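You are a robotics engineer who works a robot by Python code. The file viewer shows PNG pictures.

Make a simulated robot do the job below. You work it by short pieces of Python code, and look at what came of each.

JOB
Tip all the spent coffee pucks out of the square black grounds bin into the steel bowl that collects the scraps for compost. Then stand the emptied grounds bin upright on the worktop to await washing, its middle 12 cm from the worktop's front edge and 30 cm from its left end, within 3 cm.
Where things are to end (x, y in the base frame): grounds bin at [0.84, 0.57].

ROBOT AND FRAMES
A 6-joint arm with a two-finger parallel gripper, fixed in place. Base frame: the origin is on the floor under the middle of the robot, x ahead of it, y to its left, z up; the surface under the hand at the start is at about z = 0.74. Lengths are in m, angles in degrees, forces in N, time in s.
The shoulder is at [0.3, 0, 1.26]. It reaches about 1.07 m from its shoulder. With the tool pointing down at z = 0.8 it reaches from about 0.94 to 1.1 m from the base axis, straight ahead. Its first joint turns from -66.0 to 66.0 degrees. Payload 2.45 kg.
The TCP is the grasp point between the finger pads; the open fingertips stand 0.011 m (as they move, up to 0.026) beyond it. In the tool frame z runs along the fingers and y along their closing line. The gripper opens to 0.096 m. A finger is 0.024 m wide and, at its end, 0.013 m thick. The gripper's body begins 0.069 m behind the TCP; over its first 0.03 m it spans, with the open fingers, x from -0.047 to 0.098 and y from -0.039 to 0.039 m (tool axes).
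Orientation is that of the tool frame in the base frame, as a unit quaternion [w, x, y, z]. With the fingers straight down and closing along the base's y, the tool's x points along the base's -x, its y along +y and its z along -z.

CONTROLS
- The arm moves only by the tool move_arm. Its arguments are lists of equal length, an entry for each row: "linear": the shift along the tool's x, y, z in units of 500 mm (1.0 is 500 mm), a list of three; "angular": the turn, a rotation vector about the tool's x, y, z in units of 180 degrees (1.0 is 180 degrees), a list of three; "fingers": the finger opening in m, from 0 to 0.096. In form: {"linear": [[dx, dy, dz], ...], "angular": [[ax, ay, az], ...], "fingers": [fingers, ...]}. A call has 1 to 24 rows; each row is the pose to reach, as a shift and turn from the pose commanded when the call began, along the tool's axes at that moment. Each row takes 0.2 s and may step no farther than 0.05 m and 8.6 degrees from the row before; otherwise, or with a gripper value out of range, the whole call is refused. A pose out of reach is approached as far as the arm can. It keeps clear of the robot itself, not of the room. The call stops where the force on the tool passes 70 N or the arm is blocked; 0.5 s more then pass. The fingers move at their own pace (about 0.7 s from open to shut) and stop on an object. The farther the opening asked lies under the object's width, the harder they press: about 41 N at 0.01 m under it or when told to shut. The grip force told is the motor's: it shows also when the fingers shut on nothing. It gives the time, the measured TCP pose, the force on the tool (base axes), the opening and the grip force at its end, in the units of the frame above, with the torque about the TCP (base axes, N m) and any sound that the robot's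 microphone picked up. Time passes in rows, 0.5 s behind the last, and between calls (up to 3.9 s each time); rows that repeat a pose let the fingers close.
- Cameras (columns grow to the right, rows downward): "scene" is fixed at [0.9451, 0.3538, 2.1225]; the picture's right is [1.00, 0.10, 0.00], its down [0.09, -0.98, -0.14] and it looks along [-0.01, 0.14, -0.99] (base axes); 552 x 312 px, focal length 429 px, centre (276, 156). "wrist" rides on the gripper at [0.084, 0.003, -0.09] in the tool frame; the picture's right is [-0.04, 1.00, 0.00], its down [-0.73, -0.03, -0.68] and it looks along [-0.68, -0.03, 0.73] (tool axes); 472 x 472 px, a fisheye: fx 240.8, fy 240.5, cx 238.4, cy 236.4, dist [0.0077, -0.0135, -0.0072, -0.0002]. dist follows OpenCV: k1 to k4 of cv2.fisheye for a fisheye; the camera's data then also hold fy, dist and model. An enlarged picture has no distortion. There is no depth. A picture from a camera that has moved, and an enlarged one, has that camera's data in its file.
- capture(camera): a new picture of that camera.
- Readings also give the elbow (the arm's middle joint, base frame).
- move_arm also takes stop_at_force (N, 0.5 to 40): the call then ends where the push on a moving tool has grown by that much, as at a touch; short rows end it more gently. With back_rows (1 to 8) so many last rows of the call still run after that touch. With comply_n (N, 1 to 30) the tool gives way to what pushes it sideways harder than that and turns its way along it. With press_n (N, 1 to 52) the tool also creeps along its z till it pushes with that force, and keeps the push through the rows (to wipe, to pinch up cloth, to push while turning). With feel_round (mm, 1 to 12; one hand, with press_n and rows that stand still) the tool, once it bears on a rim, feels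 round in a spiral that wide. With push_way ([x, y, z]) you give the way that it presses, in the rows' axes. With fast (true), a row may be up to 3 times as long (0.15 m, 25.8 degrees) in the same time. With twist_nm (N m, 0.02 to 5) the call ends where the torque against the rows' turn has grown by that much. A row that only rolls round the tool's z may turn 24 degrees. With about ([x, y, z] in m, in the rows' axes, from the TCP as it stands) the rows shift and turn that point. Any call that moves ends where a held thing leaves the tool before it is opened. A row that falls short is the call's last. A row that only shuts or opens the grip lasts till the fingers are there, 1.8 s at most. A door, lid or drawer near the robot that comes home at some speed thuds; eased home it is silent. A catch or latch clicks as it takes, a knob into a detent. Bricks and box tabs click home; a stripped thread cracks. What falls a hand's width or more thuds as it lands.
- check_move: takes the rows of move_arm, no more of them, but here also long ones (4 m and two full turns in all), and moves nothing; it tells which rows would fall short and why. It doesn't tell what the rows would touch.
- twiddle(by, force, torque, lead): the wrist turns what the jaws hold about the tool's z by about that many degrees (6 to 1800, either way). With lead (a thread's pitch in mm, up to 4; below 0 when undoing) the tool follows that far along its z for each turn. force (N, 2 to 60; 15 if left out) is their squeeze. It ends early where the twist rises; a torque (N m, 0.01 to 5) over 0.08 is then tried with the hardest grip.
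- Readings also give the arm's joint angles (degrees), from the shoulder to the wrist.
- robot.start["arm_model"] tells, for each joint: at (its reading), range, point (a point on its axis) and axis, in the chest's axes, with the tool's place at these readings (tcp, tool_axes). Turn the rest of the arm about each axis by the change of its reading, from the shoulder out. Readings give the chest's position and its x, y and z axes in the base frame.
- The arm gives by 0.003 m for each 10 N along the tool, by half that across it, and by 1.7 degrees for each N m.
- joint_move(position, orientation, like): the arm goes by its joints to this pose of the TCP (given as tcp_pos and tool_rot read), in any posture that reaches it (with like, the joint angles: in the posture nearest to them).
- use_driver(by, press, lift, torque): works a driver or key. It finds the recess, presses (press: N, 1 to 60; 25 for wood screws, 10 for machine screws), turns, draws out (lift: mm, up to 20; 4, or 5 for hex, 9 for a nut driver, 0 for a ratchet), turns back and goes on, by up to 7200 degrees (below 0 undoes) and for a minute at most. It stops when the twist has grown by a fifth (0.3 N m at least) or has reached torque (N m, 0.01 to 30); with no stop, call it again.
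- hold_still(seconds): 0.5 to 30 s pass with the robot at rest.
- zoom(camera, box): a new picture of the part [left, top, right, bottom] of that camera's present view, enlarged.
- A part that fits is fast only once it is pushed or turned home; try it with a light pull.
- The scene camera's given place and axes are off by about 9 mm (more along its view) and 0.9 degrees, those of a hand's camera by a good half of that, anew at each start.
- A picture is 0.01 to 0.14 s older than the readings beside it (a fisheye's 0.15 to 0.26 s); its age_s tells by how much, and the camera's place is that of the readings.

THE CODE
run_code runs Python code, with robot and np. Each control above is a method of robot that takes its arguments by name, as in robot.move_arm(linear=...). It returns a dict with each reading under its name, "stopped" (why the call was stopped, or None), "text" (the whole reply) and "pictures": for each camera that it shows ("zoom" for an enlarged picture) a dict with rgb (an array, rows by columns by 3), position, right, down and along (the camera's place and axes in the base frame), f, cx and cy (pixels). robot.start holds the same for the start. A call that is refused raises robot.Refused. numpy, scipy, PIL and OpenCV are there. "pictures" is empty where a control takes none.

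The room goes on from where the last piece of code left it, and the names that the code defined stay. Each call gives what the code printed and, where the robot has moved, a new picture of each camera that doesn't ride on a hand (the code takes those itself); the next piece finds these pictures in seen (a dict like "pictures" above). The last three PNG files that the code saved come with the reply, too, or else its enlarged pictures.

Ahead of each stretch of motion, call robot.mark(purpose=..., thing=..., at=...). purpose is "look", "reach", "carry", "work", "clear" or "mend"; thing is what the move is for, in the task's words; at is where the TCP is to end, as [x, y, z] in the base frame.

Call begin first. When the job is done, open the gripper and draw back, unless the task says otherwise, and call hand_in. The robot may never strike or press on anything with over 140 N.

Request:
begin()

```text
The code runs in /workdir/runs/start0.
clock: 0.0
tcp_pos: [1.0243, -0.0062, 0.884]
tool_rot: [0.0, 0.0, 1.0, 0.0]
ft_force: [0.1, 0.8, -0.2]
torque: [-0.01, 0.01, 0.01]
grip_width: 0.096
gripper_force: 0.1
joint angles: [0.5, 45.6, 0.0, 69.5, 0.0, -115.0, -0.5]
elbow: [0.6448, 0.0, 0.9775]
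chest position: [0.3023, 0.0001, 1.2599]
chest axes: [[1.0, 0.0, -0.0021], [0.0, 1.0, -0.0001], [0.0021, 0.0001, 1.0]]
at 0 s; pictures: scene
```

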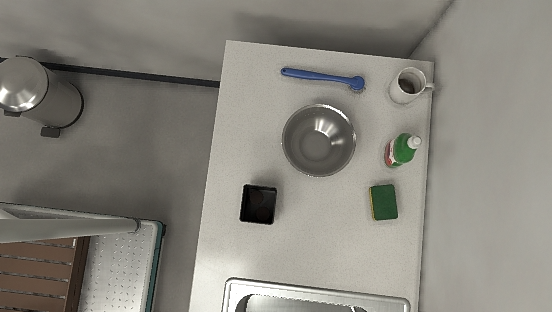

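```python
import numpy as np, cv2
from PIL import Image
print({k:(v if k!='pictures' else None) for k,v in robot.start.items()})
p=robot.start['pictures']['scene']
print({k:v for k,v in p.items() if k!='rgb'})
z1=robot.zoom(camera='scene',box=[215,165,305,245])
z2=robot.zoom(camera='scene',box=[180,20,460,312])
w=robot.capture(camera='wrist')
for n,z in (('z1',z1),('z2',z2),('w',w)):
    for k,pp in z['pictures'].items():
        print(n,k,pp['rgb'].shape,{a:b for a,b in pp.items() if a!='rgb'})
        Image.fromarray(pp['rgb']).save(n+'.png')
```

```text
{'stopped': None, 'text': 'clock: 0.0\ntcp_pos: [1.0243, -0.0062, 0.884]\ntool_rot: [0.0, 0.0, 1.0, 0.0]\nft_force: [0.1, 0.8, -0.2]\ntorque: [-0.01, 0.01, 0.01]\ngrip_width: 0.096\ngripper_force: 0.1\njoint angles: [0.5, 45.6, 0.0, 69.5, 0.0, -115.0, -0.5]\nelbow: [0.6448, 0.0, 0.9775]\nchest position: [0.3023, 0.0001, 1.2599]\nchest axes: [[1.0, 0.0, -0.0021], [0.0, 1.0, -0.0001], [0.0021, 0.0001, 1.0]]', 'clock': 0.0, 'tcp_pos': [1.0243, -0.0062, 0.884], 'tool_rot': [0.0, 0.0, 1.0, 0.0], 'ft_force': [0.1, 0.8, -0.2], 'torque': [-0.01, 0.01, 0.01], 'grip_width': 0.096, 'gripper_force': 0.1, 'joint angles': [0.5, 45.6, 0.0, 69.5, 0.0, -115.0, -0.5], 'elbow': [0.6448, 0.0, 0.9775], 'chest position': [0.3023, 0.0001, 1.2599], 'chest axes': [[1.0, 0.0, -0.0021], [0.0, 1.0, -0.0001], [0.0021, 0.0001, 1.0]], 'pictures': None, 'arm_model': {'at': [0.46, 45.57, 0.0, 69.48, 0.0, -114.99, -0.46], 'range': [[-64.0, 64.0], [-84.0, 124.0], [0.0, 0.0], [2.0, 147.0], [-164.0, 164.0], [-115.0, 115.0], [-172.0, 172.0]], 'point': [[-0.0028, -0.0001, 0.101], [-0.0026, -0.0001, 0.001], [0.093, -0.0009, -0.0923], [0.3447, -0.0029, -0.2806], [0.4765, -0.0039, -0.264], [0.7194, -0.0059, -0.1499], [0.7196, -0.0059, -0.2199]], 'axis': [[0.0021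, 0.0001, -1.0], [-0.008, -1.0, -0.0001], [0.0, 0.0, 0.0], [-0.008, -1.0, -0.0001], [0.905, -0.0073, 0.4253], [-0.0081, -1.0, -0.0001], [0.0031, 0.0, -1.0]], 'slides': [False, False, False, False, False, False, False], 'tcp': [0.7201, -0.0059, -0.3715], 'tool_axes': [[-1.0, 0.0, -0.0031], [0.0, 1.0, 0.0], [0.0031, 0.0, -1.0]]}}
{'position': array([0.9451, 0.3538, 2.1225]), 'right': array([0.9955, 0.0953, 0.    ]), 'down': array([ 0.0943, -0.985 , -0.1442]), 'along': array([-0.0137,  0.1435, -0.9895]), 'f': 428.6, 'cx': 276.0, 'cy': 156.0, 'age_s': 0.101}
z1 zoom (312, 552, 3) {'position': array([0.9451, 0.3538, 2.1225]), 'right': array([0.9955, 0.0953, 0.    ]), 'down': array([ 0.0943, -0.985 , -0.1442]), 'along': array([-0.0137,  0.1435, -0.9895]), 'f': 1671.6, 'cx': 338.4, 'cy': -35.1, 'age_s': 0.101}
z2 zoom (312, 552, 3) {'position': array([0.9451, 0.3538, 2.1225]), 'right': array([0.9955, 0.0953, 0.    ]), 'down': array([ 0.0943, -0.985 , -0.1442]), 'along': array([-0.0137,  0.1435, -0.9895]), 'f': 458.0, 'cx': 257.1, 'cy': 145.3, 'age_s': 0.101}
w wrist (472, 472, 3) {'position': array([ 0.9401, -0.0023,  0.9736]), 'right': array([4.020e-02, 9.992e-01, 2.000e-04]), 'down': array([ 0.7343, -0.0296,  0.6782]), 'along': array([ 0.6776, -0.0271, -0.7349]), 'f': 240.8, 'cx': 238.4, 'cy': 236.4, 'fy': 240.5, 'dist': array([ 0.0077, -0.0135, -0.0072, -0.0002]), 'model': 'fisheye', 'age_s': 0.181}
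at 0 s; pictures: z1.png, z2.png, w.png
```

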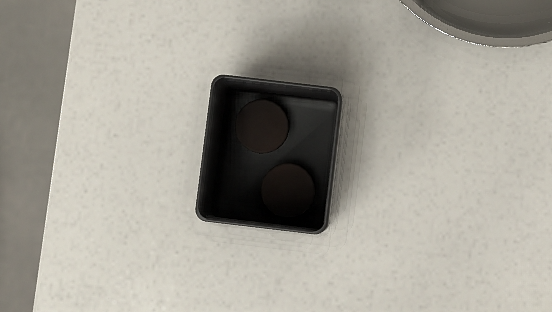

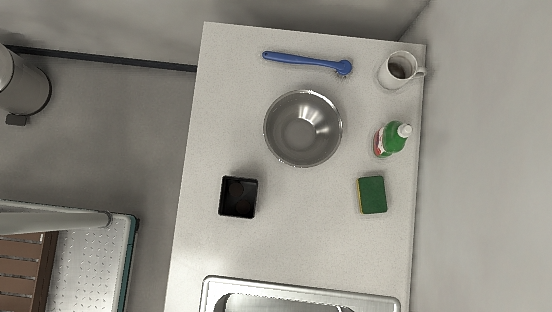

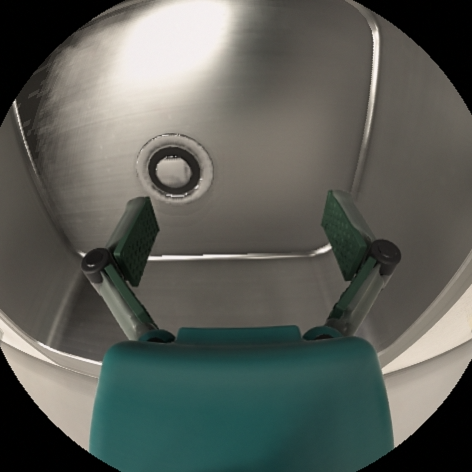

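```python
def ray(p,u,v):
    if p.get('model')=='fisheye':
        K=np.array([[p['f'],0,p['cx']],[0,p['fy'],p['cy']],[0,0,1]])
        xy=cv2.fisheye.undistortPoints(np.array([[[u,v]]],float),K,np.array(p['dist'],float))[0,0]
        x,y=xy
    else:
        x=(u-p['cx'])/p['f'];y=(v-p['cy'])/p['f']
    d=p['along']+x*p['right']+y*p['down']
    return d/np.linalg.norm(d)
def hit(p,u,v,z):
    d=ray(p,u,v);return p['position']+d*(z-p['position'][2])/d[2]
S=robot.start['pictures']['scene']
for z in (0.74,0.8,0.85,0.9,0.95):
    print(z,[hit(S,*q,z).round(3) for q in ((226,41),(190,311),(433,62),(258,204),(318,140))])
def zs(box,name,cam='scene',gam=1.0,sc=2):
    z=robot.zoom(camera=cam,box=box)['pictures']['zoom']
    im=(255*(z['rgb']/255.)**gam).astype(np.uint8)
    Image.fromarray(im).resize((im.shape[1]*sc,im.shape[0]*sc),Image.BICUBIC).save(name+'.png')
    return z
zb=zs([212,178,304,230],'zb',gam=0.5)
zw=zs([245,95,395,180],'zw')
zk=zs([180,190,430,312],'zk')
```

```text
0.74 [array([0.72 , 0.931, 0.74 ]), array([0.707, 0.046, 0.74 ]), array([1.422, 0.923, 0.74 ]), array([0.883, 0.394, 0.74 ]), array([1.058, 0.62 , 0.74 ])]
0.8 [array([0.729, 0.906, 0.8  ]), array([0.717, 0.059, 0.8  ]), array([1.401, 0.898, 0.8  ]), array([0.886, 0.392, 0.8  ]), array([1.053, 0.609, 0.8  ])]
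0.85 [array([0.737, 0.885, 0.85 ]), array([0.726, 0.071, 0.85 ]), array([1.384, 0.878, 0.85 ]), array([0.888, 0.391, 0.85 ]), array([1.049, 0.599, 0.85 ])]
0.9 [array([0.746, 0.864, 0.9  ]), array([0.735, 0.082, 0.9  ]), array([1.367, 0.857, 0.9  ]), array([0.89 , 0.389, 0.9  ]), array([1.045, 0.589, 0.9  ])]
0.95 [array([0.754, 0.843, 0.95 ]), array([0.743, 0.093, 0.95 ]), array([1.349, 0.837, 0.95 ]), array([0.893, 0.388, 0.95 ]), array([1.041, 0.58 , 0.95 ])]
at 0 s; pictures: zb.png, zw.png, zk.png
```

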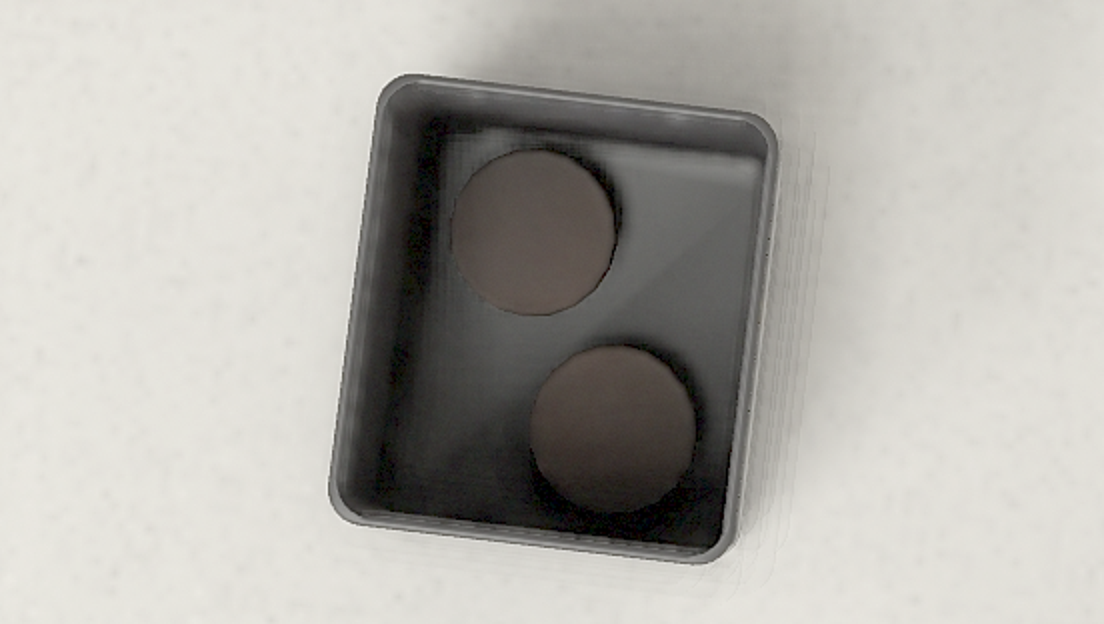

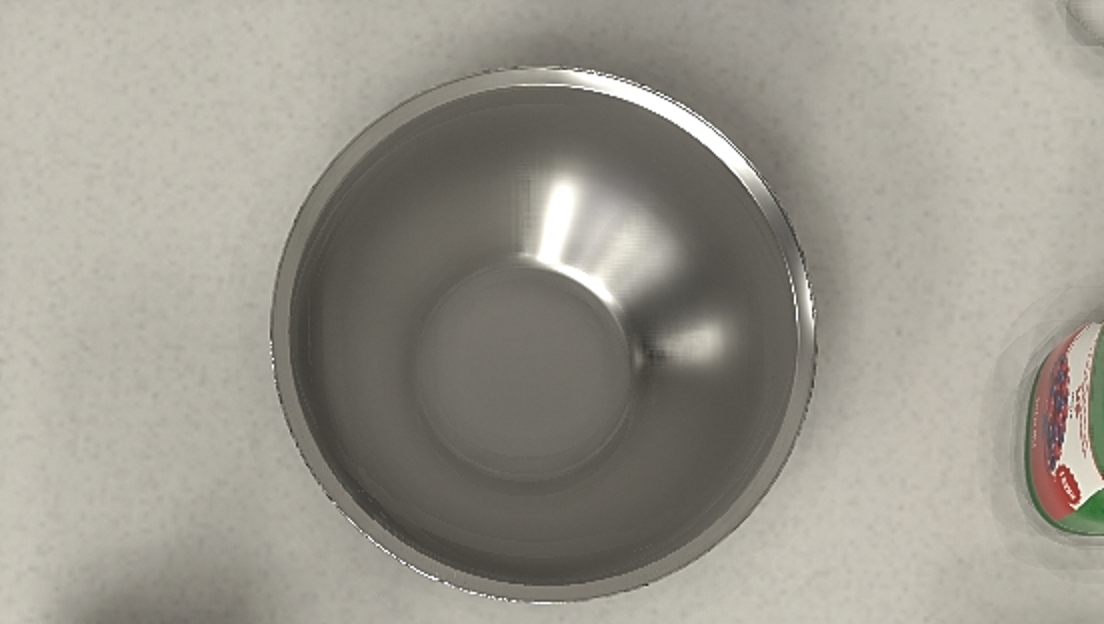

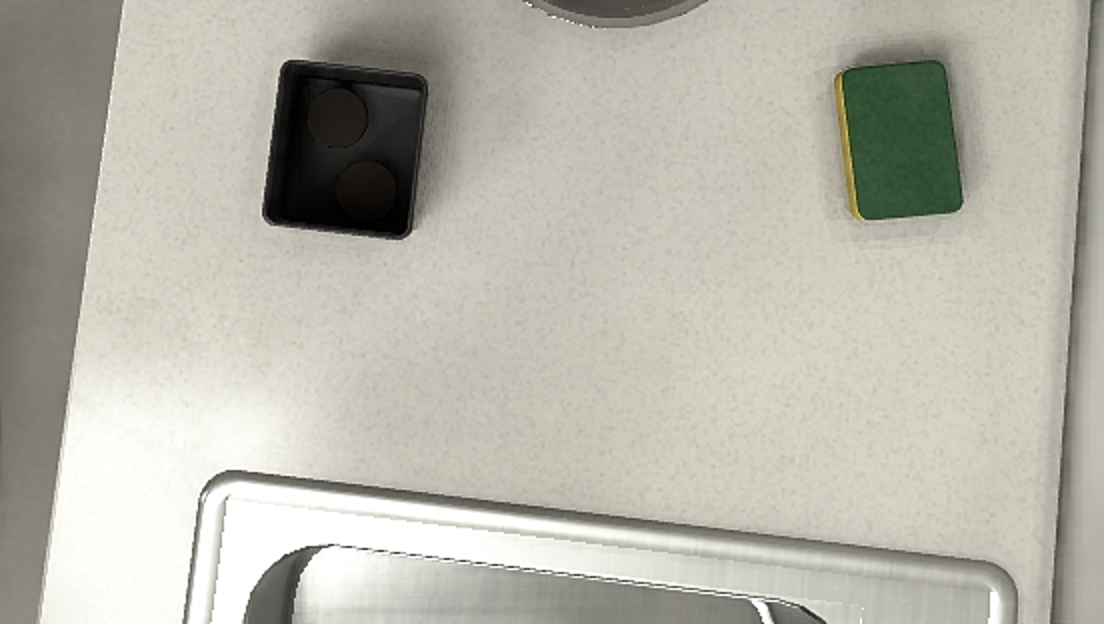

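```python
W0=w['pictures']['wrist']
def proj(p,P):
    P=np.atleast_2d(P)-p['position']
    c=np.stack([P@p['right'],P@p['down'],P@p['along']],1)
    if p.get('model')=='fisheye':
        r=np.hypot(c[:,0],c[:,1]);th=np.arctan2(r,c[:,2]);k=p['dist']
        td=th*(1+k[0]*th**2+k[1]*th**4+k[2]*th**6+k[3]*th**8)
        return np.stack([p['cx']+p['f']*td*c[:,0]/np.maximum(r,1e-9),p['cy']+p['fy']*td*c[:,1]/np.maximum(r,1e-9)],1)
    return np.stack([p['cx']+p['f']*c[:,0]/c[:,2],p['cy']+p['f']*c[:,1]/c[:,2]],1)
Image.fromarray(W0['rgb'][::-1,::-1]).resize((944,944),Image.BICUBIC).save('w.png')
za=zs([360,270,472,400],'za',cam='wrist')
print({a:b for a,b in za.items() if a!='rgb'},za['rgb'].shape)
zr=zs([0,170,250,312],'zr')
print(robot.start['arm_model'])
```

```text
{'position': array([ 0.9401, -0.0023,  0.9736]), 'right': array([4.020e-02, 9.992e-01, 2.000e-04]), 'down': array([ 0.7343, -0.0296,  0.6782]), 'along': array([ 0.6776, -0.0271, -0.7349]), 'f': 237.1, 'cx': -36.6, 'cy': -36.6, 'age_s': 0.181} (472, 472, 3)
{'at': [0.46, 45.57, 0.0, 69.48, 0.0, -114.99, -0.46], 'range': [[-64.0, 64.0], [-84.0, 124.0], [0.0, 0.0], [2.0, 147.0], [-164.0, 164.0], [-115.0, 115.0], [-172.0, 172.0]], 'point': [[-0.0028, -0.0001, 0.101], [-0.0026, -0.0001, 0.001], [0.093, -0.0009, -0.0923], [0.3447, -0.0029, -0.2806], [0.4765, -0.0039, -0.264], [0.7194, -0.0059, -0.1499], [0.7196, -0.0059, -0.2199]], 'axis': [[0.0021, 0.0001, -1.0], [-0.008, -1.0, -0.0001], [0.0, 0.0, 0.0], [-0.008, -1.0, -0.0001], [0.905, -0.0073, 0.4253], [-0.0081, -1.0, -0.0001], [0.0031, 0.0, -1.0]], 'slides': [False, False, False, False, False, False, False], 'tcp': [0.7201, -0.0059, -0.3715], 'tool_axes': [[-1.0, 0.0, -0.0031], [0.0, 1.0, 0.0], [0.0031, 0.0, -1.0]]}
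at 0 s; pictures: w.png, za.png, zr.png
```

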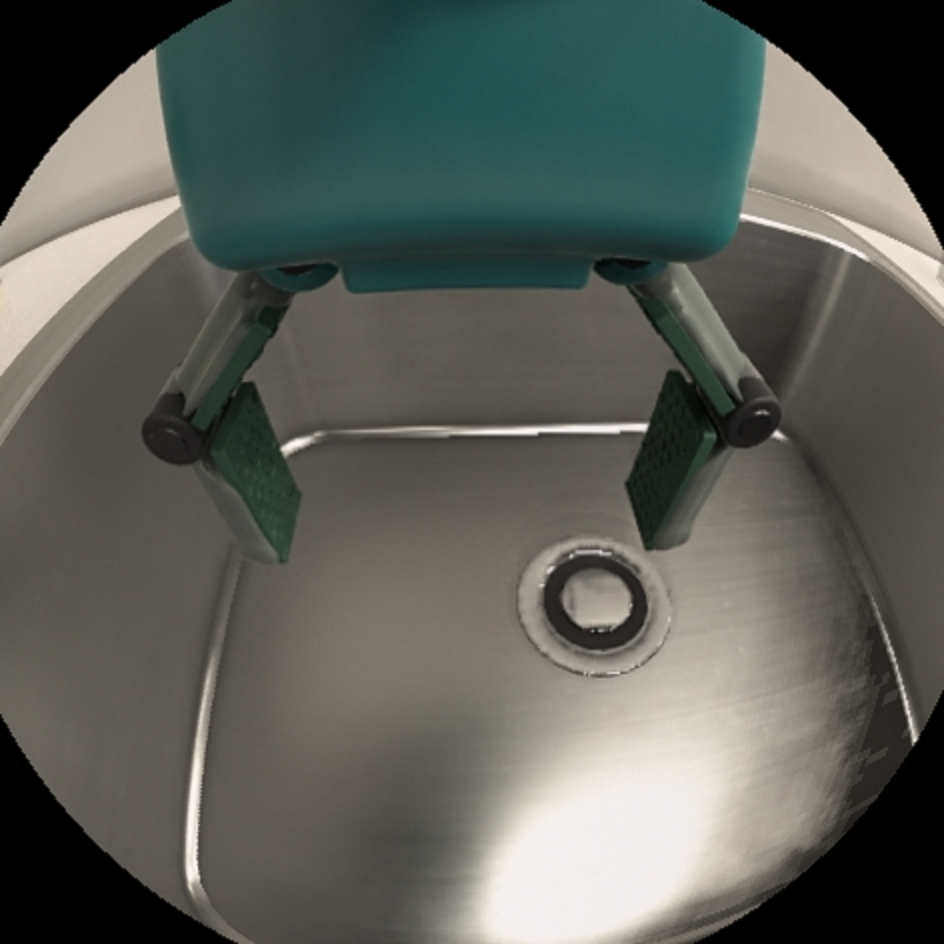

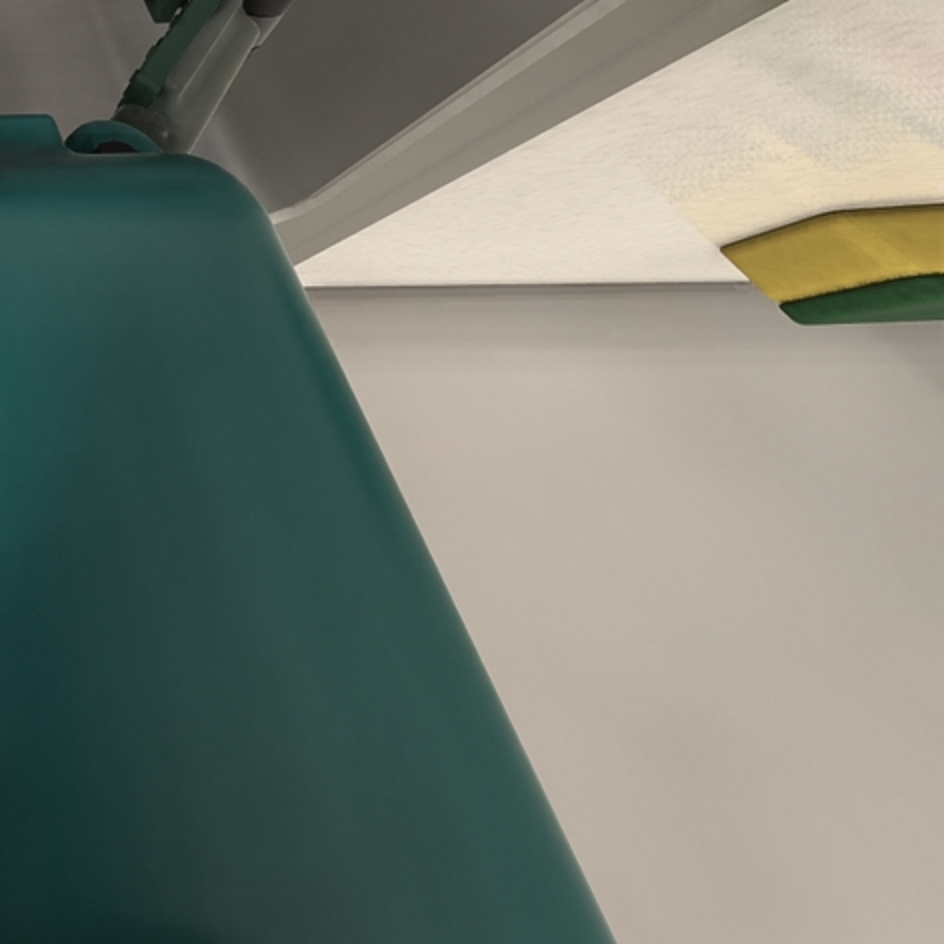

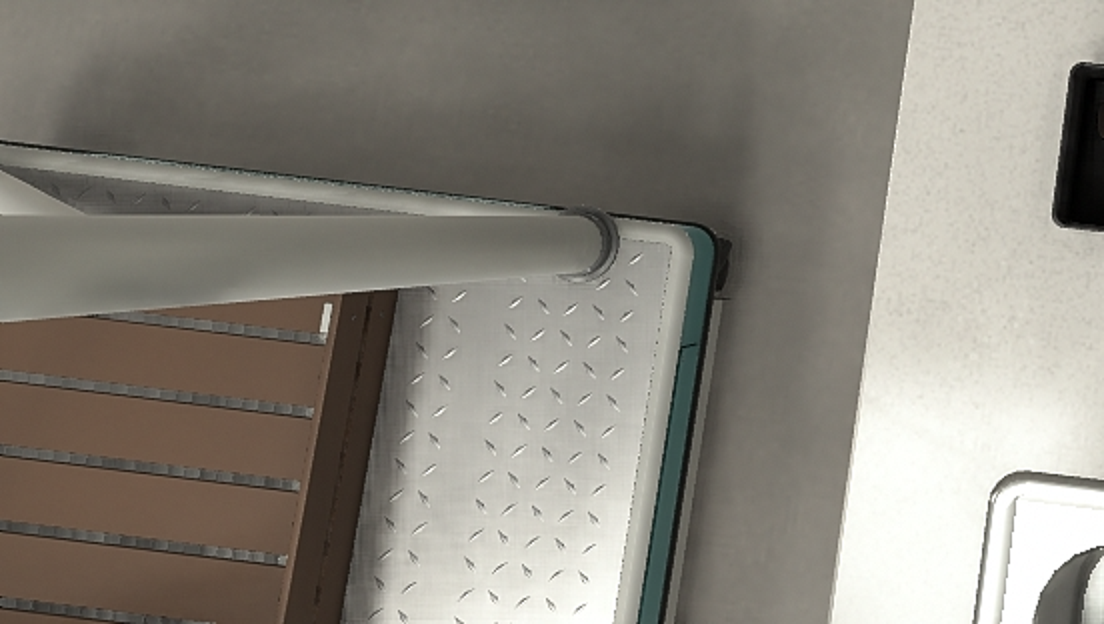

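```python
def tri(*pr):
    A=np.zeros((3,3));b=np.zeros(3)
    for p,u,v in pr:
        d=ray(p,u,v);M=np.eye(3)-np.outer(d,d);A+=M;b+=M@p['position']
    X=np.linalg.solve(A,b)
    return X,[np.linalg.norm(np.cross(X-p['position'],ray(p,u,v))) for p,u,v in pr]
for z in (0.86,0.88,0.9,0.92):
    print(z,'wrist back edge',hit(za,200,143,z).round(3),hit(za,350,141.5,z).round(3),'sponge',hit(za,415,105.5,z).round(3),hit(za,361,124,z).round(3),'rim',hit(za,200,105,z).round(3),hit(za,390,1,z).round(3))
    print('   scene back',hit(zk,525,300,z).round(3),'sponge',hit(zk,425,109,z).round(3),hit(zk,481,105,z).round(3),'rim',hit(zk,120,235,z).round(3),hit(zk,490,281,z).round(3))
zsp=zs([350,175,420,230],'zsp')
za2=zs([420,290,472,360],'za2',cam='wrist')
```

```text
0.86 wrist back edge [1.595 0.485 0.86 ] [1.593 0.795 0.86 ] sponge [1.354 0.641 0.86 ] [1.453 0.67  0.86 ] rim [1.339 0.326 0.86 ] [1.097 0.318 0.86 ]
   scene back [1.368 0.146 0.86 ] sponge [1.225 0.376 0.86 ] [1.299 0.388 0.86 ] rim [0.842 0.177 0.86 ] [1.322 0.166 0.86 ]
0.88 wrist back edge [1.48  0.399 0.88 ] [1.478 0.655 0.88 ] sponge [1.281 0.528 0.88 ] [1.363 0.552 0.88 ] rim [1.268 0.268 0.88 ] [1.069 0.261 0.88 ]
   scene back [1.362 0.15  0.88 ] sponge [1.221 0.376 0.88 ] [1.293 0.388 0.88 ] rim [0.844 0.18  0.88 ] [1.316 0.169 0.88 ]
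0.9 wrist back edge [1.364 0.313 0.9  ] [1.363 0.514 0.9  ] sponge [1.208 0.415 0.9  ] [1.272 0.433 0.9  ] rim [1.198 0.21  0.9  ] [1.042 0.205 0.9  ]
   scene back [1.355 0.153 0.9  ] sponge [1.216 0.375 0.9  ] [1.287 0.387 0.9  ] rim [0.846 0.183 0.9  ] [1.31  0.171 0.9  ]
0.92 wrist back edge [1.249 0.228 0.92 ] [1.248 0.374 0.92 ] sponge [1.135 0.301 0.92 ] [1.182 0.315 0.92 ] rim [1.128 0.153 0.92 ] [1.014 0.149 0.92 ]
   scene back [1.348 0.156 0.92 ] sponge [1.212 0.375 0.92 ] [1.282 0.387 0.92 ] rim [0.847 0.186 0.92 ] [1.304 0.174 0.92 ]
at 0 s; pictures: zsp.png, za2.png
```

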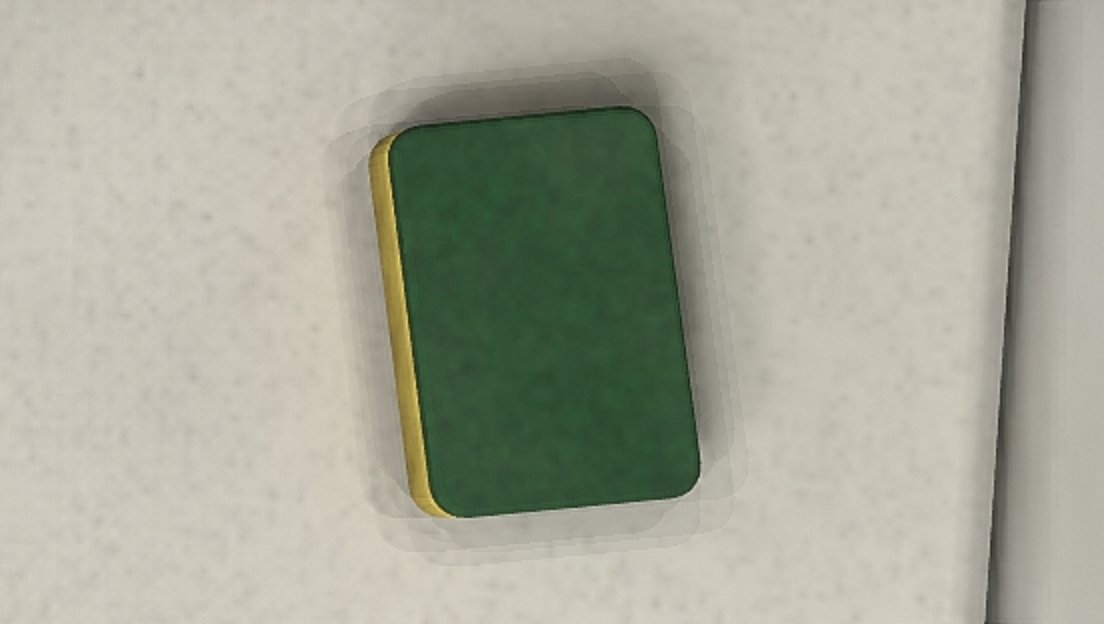

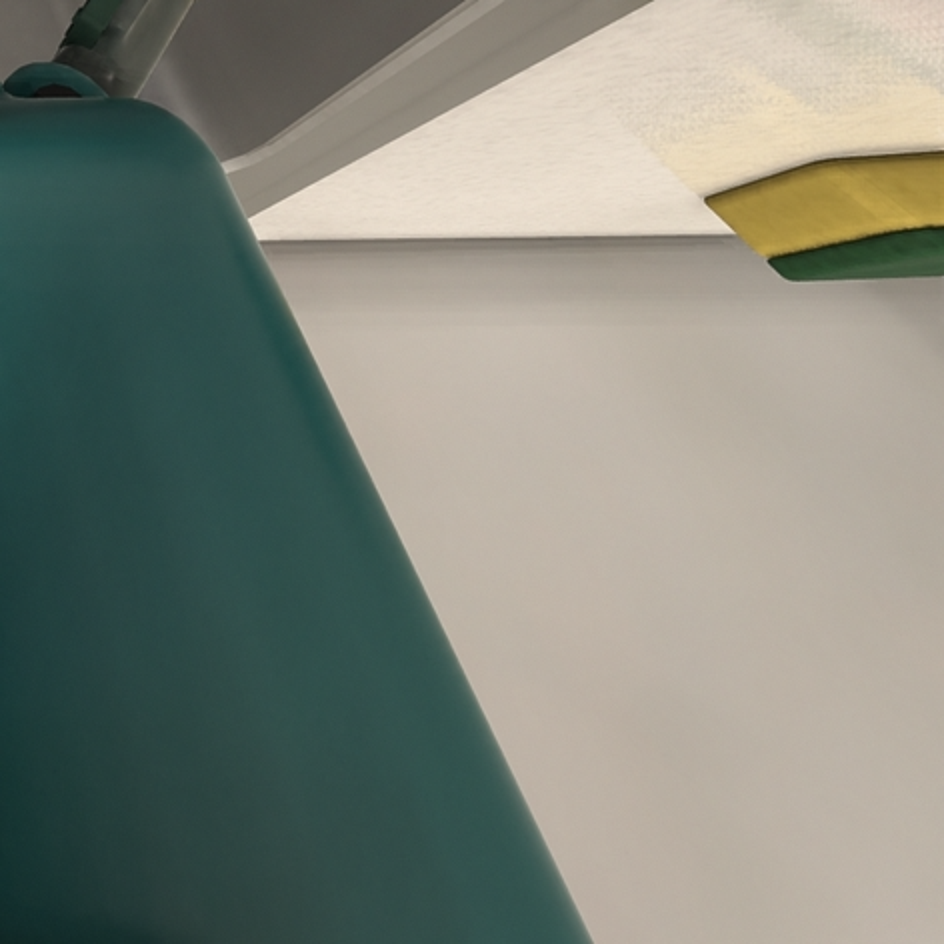

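```python
from scipy.spatial.transform import Rotation as Rot, Slerp
from scipy.optimize import least_squares
for z in (0.96,0.98,1.0,1.02):
    T=[hit(zb,u/2,v/2,z) for u,v in ((410,73),(750,112))]
    Rr=[hit(zb,u/2,v/2,z) for u,v in ((780,145),(738,535))]
    B=[hit(zb,u/2,v/2,z) for u,v in ((360,526),(700,564))]
    L=[hit(zb,u/2,v/2,z) for u,v in ((378,105),(329,490))]
    print(z,'x',np.mean(L,0)[0].round(4),np.mean(Rr,0)[0].round(4),'w',(np.mean(Rr,0)-np.mean(L,0))[0].round(4),'y',np.mean(B,0)[1].round(4),np.mean(T,0)[1].round(4),'l',(np.mean(T,0)-np.mean(B,0))[1].round(4),
      'ang',[np.degrees(np.arctan2(*(a[1]-a[0])[1::-1])).round(1) for a in (T,Rr,B,L)])
print('puck',np.linalg.norm(hit(zb,451/2,232/2,0.92)-hit(zb,616/2,232/2,0.92)))
for z in (0.96,0.98,1.0):
    print('bowl',hit(zw,544/2,335/2,z).round(3),np.linalg.norm(hit(zw,271/2,335/2,z)-hit(zw,817/2,335/2,z)).round(3))
print('bowl floor',hit(zw,526/2,370/2,0.903).round(3))
g=zb['rgb'].astype(float).mean(2)
g=np.clip(g/70,0,1)**0.6*255
Image.fromarray(g.astype(np.uint8)[20:300,140:420]).resize((1120,1120),Image.BICUBIC).save('zb2.png')

AM=robot.start['arm_model']
CP=np.array(robot.start['chest position']);CA=np.array(robot.start['chest axes']).T
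IDX=[0,1,3,4,5,6]
q0=np.array(AM['at'])
def fk(q,full=False):
    R=np.eye(3);t=np.zeros(3);pts=[]
    for i in range(7):
        p=np.array(AM['point'][i]);pts.append(CP+CA@(R@p+t))
        if i==2: continue
        a=np.array(AM['axis'][i]);a/=np.linalg.norm(a)
        Ri=Rot.from_rotvec(a*np.radians(q[i]-q0[i])).as_matrix()
        t=R@(p-Ri@p)+t;R=R@Ri
    P=CP+CA@(R@np.array(AM['tcp'])+t);Rt=CA@R@np.array(AM['tool_axes']).T
    return (P,Rt,pts) if full else (P,Rt)
rng_=np.array(AM['range'])
def ik(P,R,qi):
    def f(x):
        q=np.zeros(7);q[IDX]=x;p,r=fk(q)
        return np.r_[p-P,0.3*Rot.from_matrix(R@r.T).as_rotvec()]
    x0=np.clip(np.array(qi)[IDX],rng_[IDX,0]+1e-3,rng_[IDX,1]-1e-3)
    s=least_squares(f,x0,bounds=(rng_[IDX,0],rng_[IDX,1]),x_scale=50)
    q=np.zeros(7);q[IDX]=s.x
    return q,np.linalg.norm(s.fun)
print(fk(q0,True))
```

```text
0.96 x 0.8484 0.9401 w 0.0917 y 0.3356 0.4372 l 0.1016 ang [np.float64(-1.1), np.float64(-90.7), np.float64(-0.8), np.float64(-91.2)]
0.98 x 0.8501 0.9401 w 0.0901 y 0.3359 0.4358 l 0.0999 ang [np.float64(-1.1), np.float64(-90.7), np.float64(-0.8), np.float64(-91.2)]
1.0 x 0.8517 0.9402 w 0.0885 y 0.3362 0.4344 l 0.0981 ang [np.float64(-1.1), np.float64(-90.7), np.float64(-0.8), np.float64(-91.2)]
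1.02 x 0.8534 0.9403 w 0.0869 y 0.3365 0.4329 l 0.0964 ang [np.float64(-1.1), np.float64(-90.7), np.float64(-0.8), np.float64(-91.2)]
puck 0.038448640477944176
bowl [1.043 0.576 0.96 ] 0.205
bowl [1.041 0.572 0.98 ] 0.201
bowl [1.039 0.569 1.   ] 0.198
bowl floor [1.042 0.573 0.903]
(array([ 1.02161985, -0.00583715,  0.88688838]), array([[-1.00000651e+00,  0.00000000e+00,  1.00000000e-03],
       [-3.10000000e-07,  1.00000000e+00, -1.00000000e-04],
       [-1.00000000e-03, -1.00000000e-04, -1.00000651e+00]]), [array([2.99712100e-01, 1.01000000e-05, 1.36090589e+00]), array([2.99702100e-01, 1.00000000e-07, 1.26090547e+00]), array([ 3.95106170e-01, -8.09230000e-04,  1.16740479e+00]), array([ 0.64641074, -0.00282806,  0.97857642]), array([ 0.7782456 , -0.0038264 ,  0.99489974]), array([ 1.02138521, -0.00581499,  1.10848985]), array([ 1.02143821, -0.00582199,  1.03848943])])
at 0 s; pictures: zb2.png
```

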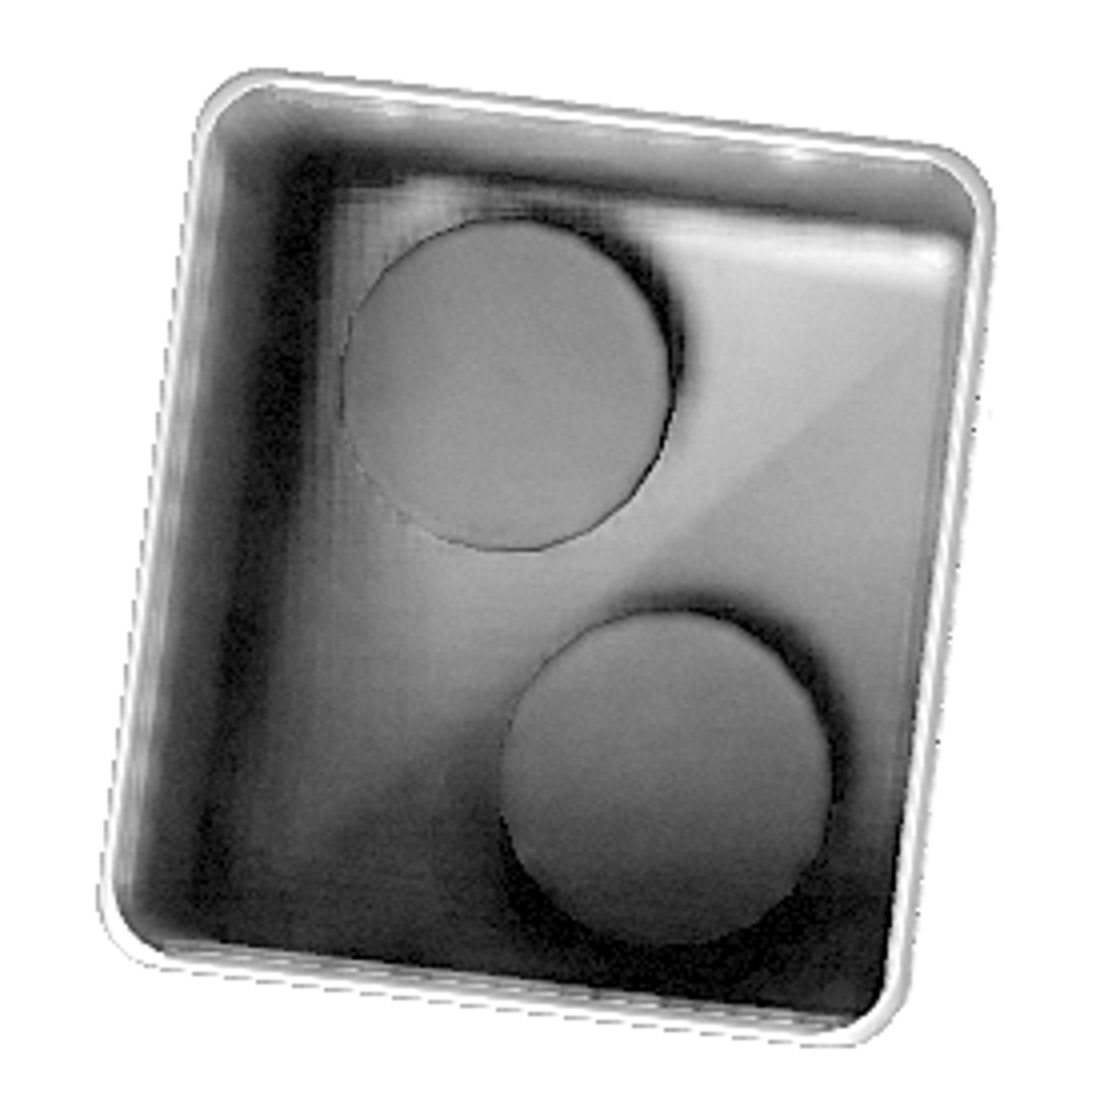

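```python
X,Y,Z=np.eye(3)
R0=Rot.from_quat([0,1,0,0]).as_matrix(); P0=np.array(robot.start['tcp_pos'])
def toolpt(p,u,v,xt,P,R):
    d=R.T@ray(p,u,v);o=R.T@(p['position']-P)
    return o+d*(xt-o[0])/d[0]
for n,(a,b) in dict(padbase_L=(248,384),padbaseout_L=(215,440),tip_L=(287,562),tipout_L=(250,550),knuckle_L=(172,435),link_in_top_L=(283,312),link_in_bot_L=(200,425),padbase_R=(672,372),pad2_R=(706,432),tip_R=(648,548),link_in_top_R=(640,300),link_in_bot_R=(725,415)).items():
    u,v=471.5-a/2,471.5-b/2
    print(n,toolpt(W0,u,v,0.012,P0,R0).round(4),toolpt(W0,u,v,-0.012,P0,R0).round(4))
def Rgrip(yaw,th,camup):
    h=np.array([np.cos(np.radians(yaw)),np.sin(np.radians(yaw)),0]);t=np.radians(th)
    z=np.cos(t)*h-np.sin(t)*Z;x=(np.sin(t)*h+np.cos(t)*Z)*(1 if camup else -1)
    return np.stack([x,np.cross(z,x),z],1)
def fore_clear(q):
    P,R,pts=fk(q,True);a=pts[4];b=pts[5];d=(b-a)/np.linalg.norm(b-a)
    s=np.linspace(-0.12,np.linalg.norm(b-a),60);Q=a+np.outer(s,d)
    dx=np.maximum(0.72-Q[:,0],0);dz=np.maximum(Q[:,2]-0.9,0)
    return np.hypot(dx,dz).min()
print('start',fore_clear(q0))
for cu in (0,1):
  for th in (20,30,35,40,45,50):
    for P in ((0.875,0.36,0.97),(0.84,0.545,0.97)):
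        q,e=ik(np.array(P),Rgrip(90,th,cu),[-20,50,0,90,-70,-90,-60 if not cu else 120])
        print(cu,th,P,q.round(0),round(e,4),fk(q,True)[2][3].round(3),round(fore_clear(q),3))
```

```text
padbase_L [ 0.012   0.0433 -0.0378] [-0.012   0.0564 -0.0206]
padbaseout_L [ 0.012   0.0563 -0.0235] [-0.012   0.0737 -0.0016]
tip_L [0.012  0.0534 0.026 ] [-0.012   0.0699  0.0644]
tipout_L [0.012  0.0632 0.0198] [-0.012   0.0829  0.0562]
knuckle_L [ 0.012   0.067  -0.0258] [-0.012   0.088  -0.0046]
link_in_top_L [ 0.012   0.0323 -0.0526] [-0.012   0.0418 -0.0403]
link_in_bot_L [ 0.012   0.0583 -0.0282] [-0.012   0.0764 -0.0077]
padbase_R [ 0.012  -0.0396 -0.0381] [-0.012  -0.0541 -0.021 ]
pad2_R [ 0.012  -0.0537 -0.0217] [-0.012  -0.0728  0.0008]
tip_R [ 0.012  -0.0529  0.0251] [-0.012  -0.0718  0.0632]
link_in_top_R [ 0.012  -0.0291 -0.0535] [-0.012  -0.0401 -0.0415]
link_in_bot_R [ 0.012  -0.0568 -0.027 ] [-0.012  -0.077  -0.0061]
start 0.06133044188491215
0 20 (0.875, 0.36, 0.97) [-15.  26.   0.  94.  65. -88. -56.] 0.0 [0.526 0.06  0.88 ] 0.044
0 20 (0.84, 0.545, 0.97) [-32.  31.   0.  86.  56. -73. -52.] 0.0 [0.526 0.141 0.902] 0.063
0 30 (0.875, 0.36, 0.97) [-16.  29.   0.  96.  57. -95. -53.] 0.0 [0.541 0.07  0.891] 0.057
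0 30 (0.84, 0.545, 0.97) [-33.  34.   0.  86.  47. -81. -47.] 0.0 [0.538 0.156 0.916] 0.079
0 35 (0.875, 0.36, 0.97) [-17.  30.   0.  96.  52. -98. -51.] 0.0 [0.548 0.077 0.897] 0.062
0 35 (0.84, 0.545, 0.97) [-34.  36.   0.  86.  43. -85. -45.] 0.0 [0.544 0.164 0.924] 0.086
0 40 (0.875, 0.36, 0.97) [ -18.   32.    0.   96.   48. -102.  -50.] 0.0 [0.555 0.084 0.903] 0.067
0 40 (0.84, 0.545, 0.97) [-35.  38.   0.  85.  39. -89. -44.] 0.0 [0.549 0.173 0.933] 0.093
0 45 (0.875, 0.36, 0.97) [ -19.   33.    0.   96.   44. -105.  -49.] 0.0 [0.561 0.092 0.91 ] 0.071
0 45 (0.84, 0.545, 0.97) [-36.  39.   0.  84.  35. -93. -43.] 0.0 [0.555 0.183 0.942] 0.099
0 50 (0.875, 0.36, 0.97) [ -21.   35.    0.   95.   39. -109.  -49.] 0.0 [0.568 0.101 0.917] 0.075
0 50 (0.84, 0.545, 0.97) [-37.  41.   0.  83.  31. -96. -42.] 0.0 [0.559 0.193 0.953] 0.106
1 20 (0.875, 0.36, 0.97) [-15.  26.   0.  94.  65. -88. 124.] 0.0 [0.526 0.06  0.88 ] 0.044
1 20 (0.84, 0.545, 0.97) [-32.  31.   0.  86.  56. -73. 128.] 0.0 [0.526 0.141 0.902] 0.063
1 30 (0.875, 0.36, 0.97) [-16.  29.   0.  96.  57. -95. 127.] 0.0 [0.541 0.07  0.891] 0.057
1 30 (0.84, 0.545, 0.97) [-33.  34.   0.  86.  47. -81. 133.] 0.0 [0.538 0.156 0.916] 0.079
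1 35 (0.875, 0.36, 0.97) [-17.  30.   0.  96.  52. -98. 129.] 0.0 [0.548 0.077 0.897] 0.062
1 35 (0.84, 0.545, 0.97) [-34.  36.   0.  86.  43. -85. 135.] 0.0 [0.544 0.164 0.924] 0.086
1 40 (0.875, 0.36, 0.97) [ -18.   32.    0.   96.   48. -102.  130.] 0.0 [0.555 0.084 0.903] 0.067
1 40 (0.84, 0.545, 0.97) [-35.  38.   0.  85.  39. -89. 136.] 0.0 [0.549 0.173 0.933] 0.093
1 45 (0.875, 0.36, 0.97) [ -19.   33.    0.   96.   44. -105.  131.] 0.0 [0.561 0.092 0.91 ] 0.071
1 45 (0.84, 0.545, 0.97) [-36.  39.   0.  84.  35. -93. 137.] 0.0 [0.555 0.183 0.942] 0.1
1 50 (0.875, 0.36, 0.97) [ -21.   35.    0.   95.   39. -109.  131.] 0.0 [0.568 0.101 0.917] 0.075
1 50 (0.84, 0.545, 0.97) [-37.  41.   0.  83.  31. -96. 138.] 0.0 [0.559 0.193 0.953] 0.106
at 0 s; pictures: none, as the robot has not moved
```

```python
Pc=P0.copy();Rc=R0.copy();qc=np.array(robot.start['joint angles'])
def rows(poses,fing):
    lin=[(Rc.T@(P-Pc)/0.5).tolist() for P,R in poses]
    ang=[(Rot.from_matrix(Rc.T@R).as_rotvec()/np.pi).tolist() for P,R in poses]
    f=list(fing) if hasattr(fing,'__len__') else [fing]*len(poses)
    return dict(linear=lin,angular=ang,fingers=f)
def go(poses,fing,**kw):
    global Pc,Rc,qc,last
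    last=robot.move_arm(**rows(poses,fing),**kw)
    print(last['text'])
    qc=np.array(last['joint angles'])
    if last['stopped'] is None:
        Pc,Rc=poses[-1][0].copy(),poses[-1][1].copy()
    else:
        t=last['tool_rot'];Pc=np.array(last['tcp_pos']);Rc=Rot.from_quat([t[1],t[2],t[3],t[0]]).as_matrix()
    return last
def ease(n,a=0.25):
    t=np.linspace(0,1,2001);v=np.minimum(1,np.minimum(t,1-t)/a);s=np.cumsum(v);s/=s[-1]
    return np.interp(np.arange(1,n+1)/n,t,s)
def bez(C,s):
    C=[np.array(c,float) for c in C]
    while len(C)>1: C=[(1-s)*a+s*b for a,b in zip(C[:-1],C[1:])]
    return C[0]
def slerp(Ra,Rb,s): return Ra@Rot.from_rotvec(Rot.from_matrix(Ra.T@Rb).as_rotvec()*s).as_matrix()
HAND=np.array([[x,y,z] for x in(-0.012,0.012) for y,z in((-0.062,0.012),(0.062,0.012),(-0.07,-0.03),(0.07,-0.03))]+[[x,y,z] for x in(-0.047,0.098) for y in(-0.045,0.045) for z in(-0.069,-0.12)])
def report(poses,q=None,P=None,R=None):
    q=qc if q is None else q;P=Pc if P is None else P;R=Rc if R is None else R
    for P2,R2 in poses:
        q,e=ik(P2,R2,q);H=P2+HAND@R2.T;wr=fk(q,True)[2][5]
        print(P2.round(3),'d',round(np.linalg.norm(P2-P),3),round(np.degrees(Rot.from_matrix(R.T@R2).magnitude()),1),'q',q[IDX].round(0),'e',round(e,4),'fc',round(fore_clear(q),3),'low',H[H[:,2].argmin()].round(3),'wr',wr.round(2))
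        P,R=P2,R2
    return q
Rg=Rgrip(90,40,0)
Ppre=np.array([0.875,0.275,1.04])
def path1(s):
    P=bez([P0,P0+[0.045,0.02,0.09],[0.95,0.17,1.06],Ppre],s)
    Rm=Rgrip(15,62,0)
    R=slerp(slerp(R0,Rm,s),slerp(Rm,Rg,s),s)
    return P,R
poses=[path1(s) for s in ease(20)]
report(poses)
print(robot.check_move(**rows(poses,0.096))['text'])
```

```text
[ 1.025 -0.006  0.886] d 0.002 0.4 q [   0.   46.   69.    0. -114.   -1.] e 0.0 fc 0.062 low [ 1.013 -0.068  0.874] wr [ 1.02 -0.01  1.11]
[ 1.028 -0.004  0.891] d 0.006 1.3 q [   0.   46.   70.    0. -114.   -1.] e 0.0 fc 0.063 low [ 1.017 -0.066  0.879] wr [ 1.02 -0.01  1.11]
[ 1.031e+00 -1.000e-03  9.000e-01] d 0.01 2.2 q [   0.   46.   71.    1. -114.   -2.] e 0.0 fc 0.063 low [ 1.022 -0.063  0.887] wr [ 1.02 -0.    1.12]
[1.033 0.005 0.913] d 0.014 3.1 q [   0.   45.   74.    1. -113.   -3.] e 0.0 fc 0.063 low [ 1.027 -0.058  0.898] wr [ 1.01 -0.    1.13]
[1.034 0.014 0.928] d 0.018 4.2 q [  -0.   45.   77.    3. -113.   -5.] e 0.0 fc 0.063 low [ 1.031 -0.048  0.913] wr [1.   0.   1.15]
[1.032 0.028 0.945] d 0.022 5.0 q [  -1.   44.   81.    5. -113.   -7.] e 0.0 fc 0.062 low [ 1.033 -0.034  0.928] wr [0.99 0.01 1.16]
[1.026 0.044 0.961] d 0.023 5.3 q [  -2.   43.   85.    7. -113.   -9.] e 0.0 fc 0.062 low [ 1.033 -0.018  0.943] wr [0.97 0.02 1.17]
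[1.018 0.062 0.976] d 0.025 5.7 q [  -2.   42.   89.   10. -113.  -11.] e 0.0 fc 0.063 low [1.031 0.002 0.957] wr [0.95 0.02 1.19]
[1.007 0.081 0.991] d 0.027 6.1 q [  -3.   41.   93.   13. -113.  -13.] e 0.0 fc 0.064 low [1.026 0.023 0.97 ] wr [0.94 0.03 1.19]
[0.995 0.103 1.003] d 0.028 6.5 q [  -4.   40.   96.   17. -113.  -15.] e 0.0 fc 0.066 low [1.02  0.048 0.982] wr [0.92 0.04 1.2 ]
[0.98  0.125 1.015] d 0.029 6.9 q [  -4.   39.  100.   21. -113.  -18.] e 0.0 fc 0.068 low [1.012 0.074 0.993] wr [0.9  0.05 1.21]
[0.965 0.148 1.024] d 0.029 7.4 q [  -5.   38.  102.   25. -113.  -21.] e 0.0 fc 0.07 low [1.004 0.102 1.002] wr [0.89 0.05 1.21]
[0.949 0.172 1.032] d 0.03 7.9 q [  -6.   37.  104.   30. -113.  -24.] e 0.0 fc 0.072 low [0.994 0.132 1.01 ] wr [0.88 0.06 1.21]
[0.932 0.196 1.038] d 0.03 8.4 q [  -7.   36.  105.   36. -112.  -27.] e 0.0 fc 0.074 low [0.983 0.163 1.016] wr [0.87 0.07 1.21]
[0.915 0.219 1.042] d 0.029 8.8 q [  -8.   35.  106.   41. -112.  -32.] e 0.0 fc 0.076 low [0.971 0.195 1.021] wr [0.87 0.08 1.2 ]
[0.9   0.24  1.043] d 0.026 8.4 q [  -9.   35.  105.   46. -112.  -36.] e 0.0 fc 0.076 low [0.912 0.115 1.019] wr [0.87 0.09 1.2 ]
[0.889 0.256 1.042] d 0.019 6.8 q [  -9.   35.  105.   50. -112.  -40.] e 0.0 fc 0.075 low [0.915 0.133 1.015] wr [0.87 0.09 1.19]
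[0.881 0.267 1.041] d 0.013 5.0 q [ -10.   35.  104.   53. -112.  -43.] e 0.0 fc 0.075 low [0.918 0.147 1.012] wr [0.87 0.1  1.19]
[0.876 0.273 1.04 ] d 0.008 3.1 q [ -10.   35.  103.   54. -112.  -45.] e 0.0 fc 0.074 low [0.919 0.156 1.01 ] wr [0.87 0.1  1.18]
[0.875 0.275 1.04 ] d 0.003 1.0 q [ -10.   35.  103.   55. -112.  -46.] e 0.0 fc 0.074 low [0.92  0.159 1.009] wr [0.88 0.11 1.18]
every row is in reach
at 0 s; pictures: scene
```

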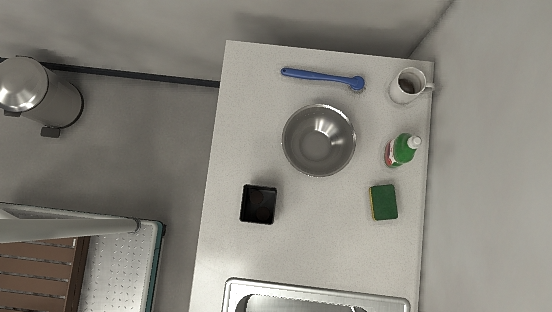

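```python
poses=[path1(s) for s in ease(22)]
robot.mark(purpose='reach',thing='grounds bin',at=Ppre.tolist())
go(poses,0.096)
W1=robot.capture(camera='wrist')['pictures']['wrist']
Image.fromarray(W1['rgb'][::-1,::-1]).resize((944,944),Image.BICUBIC).save('w.png')
print({a:b for a,b in W1.items() if a!='rgb'})
zs1=zs([170,160,400,312],'zs1')
```

```text
clock: 5.4
tcp_pos: [0.8735, 0.2746, 1.0413]
tool_rot: [0.299, -0.639, 0.642, 0.3]
ft_force: [0.0, -0.6, 0.4]
torque: [0.02, -0.02, 0.02]
grip_width: 0.096
gripper_force: 0.0
joint angles: [-10.4, 34.8, 0.0, 103.5, 55.0, -112.8, -44.9]
elbow: [0.5821, 0.0488, 0.9172]
joints allow a turn about the tool's z of: [210.0, -120.0]
chest position: [0.3021, 0.0004, 1.26]
chest axes: [[1.0, 0.0, -0.0019], [0.0, 1.0, -0.0003], [0.0019, 0.0003, 1.0]]
{'position': array([0.8693, 0.152 , 1.0355]), 'right': array([-0.999 ,  0.0263,  0.0351]), 'down': array([ 0.0338, -0.0509,  0.9981]), 'along': array([0.0281, 0.9983, 0.05  ]), 'f': 240.8, 'cx': 238.4, 'cy': 236.4, 'fy': 240.5, 'dist': array([ 0.0077, -0.0135, -0.0072, -0.0002]), 'model': 'fisheye', 'age_s': 0.198}
at 5 s; pictures: scene, w.png, zs1.png
```

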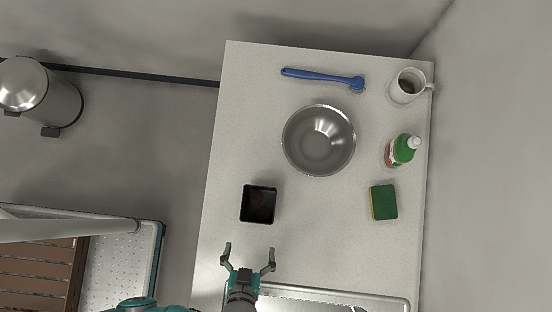

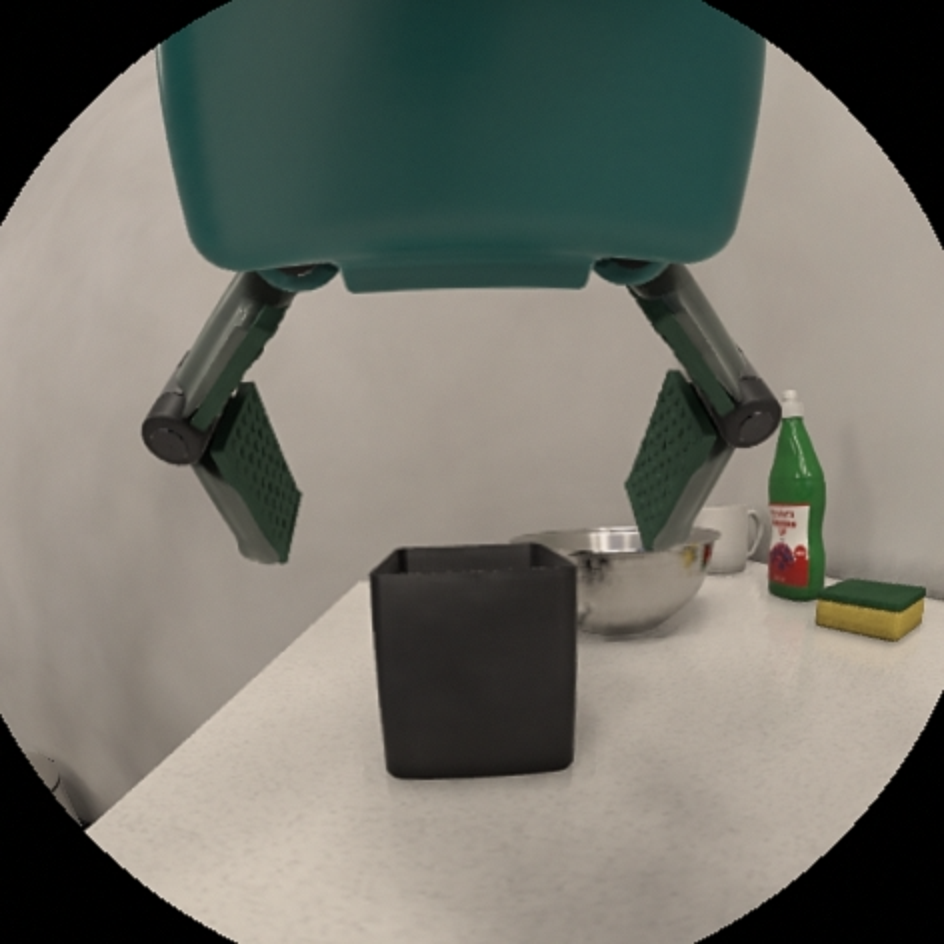

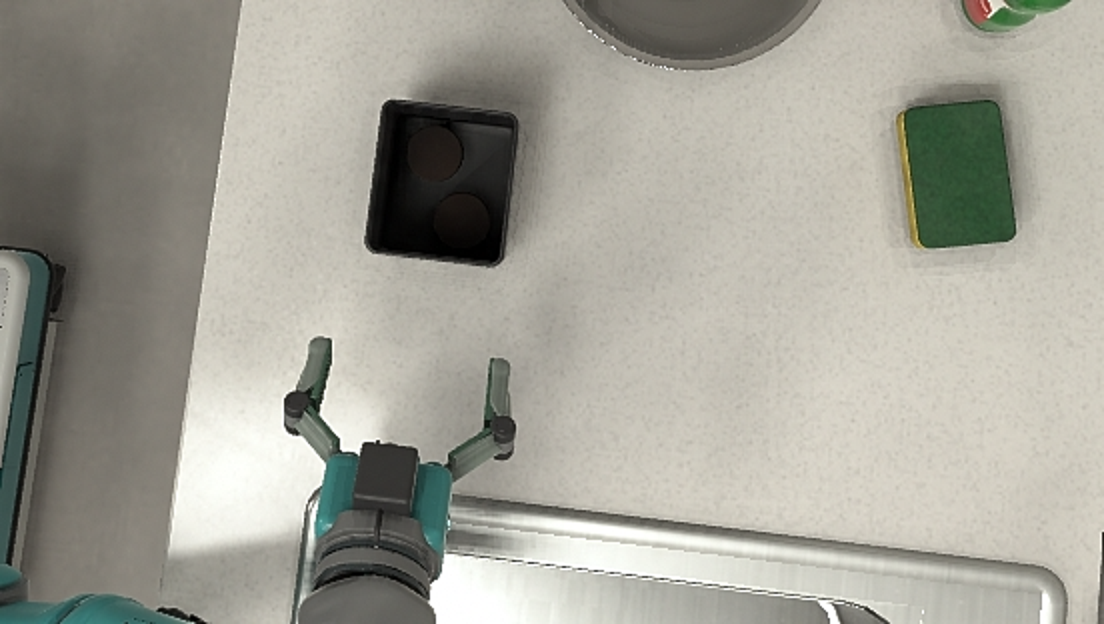

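```python
zf=zs([200,235,292,287],'zf')
zbw=zs([165,70,305,210],'zbw',cam='wrist')
im=Image.open('zbw.png').rotate(180);im.save('zbw.png')
zbo=zs([100,130,230,230],'zbo',cam='wrist');Image.open('zbo.png').rotate(180).save('zbo.png')
print({a:b for a,b in zbw.items() if a!='rgb'})
```

```text
{'position': array([0.8693, 0.152 , 1.0355]), 'right': array([-0.999 ,  0.0263,  0.0351]), 'down': array([ 0.0338, -0.0509,  0.9981]), 'along': array([0.0281, 0.9983, 0.05  ]), 'f': 625.2, 'cx': 247.6, 'cy': 540.6, 'age_s': 0.198}
at 5 s; pictures: zf.png, zbw.png, zbo.png
```

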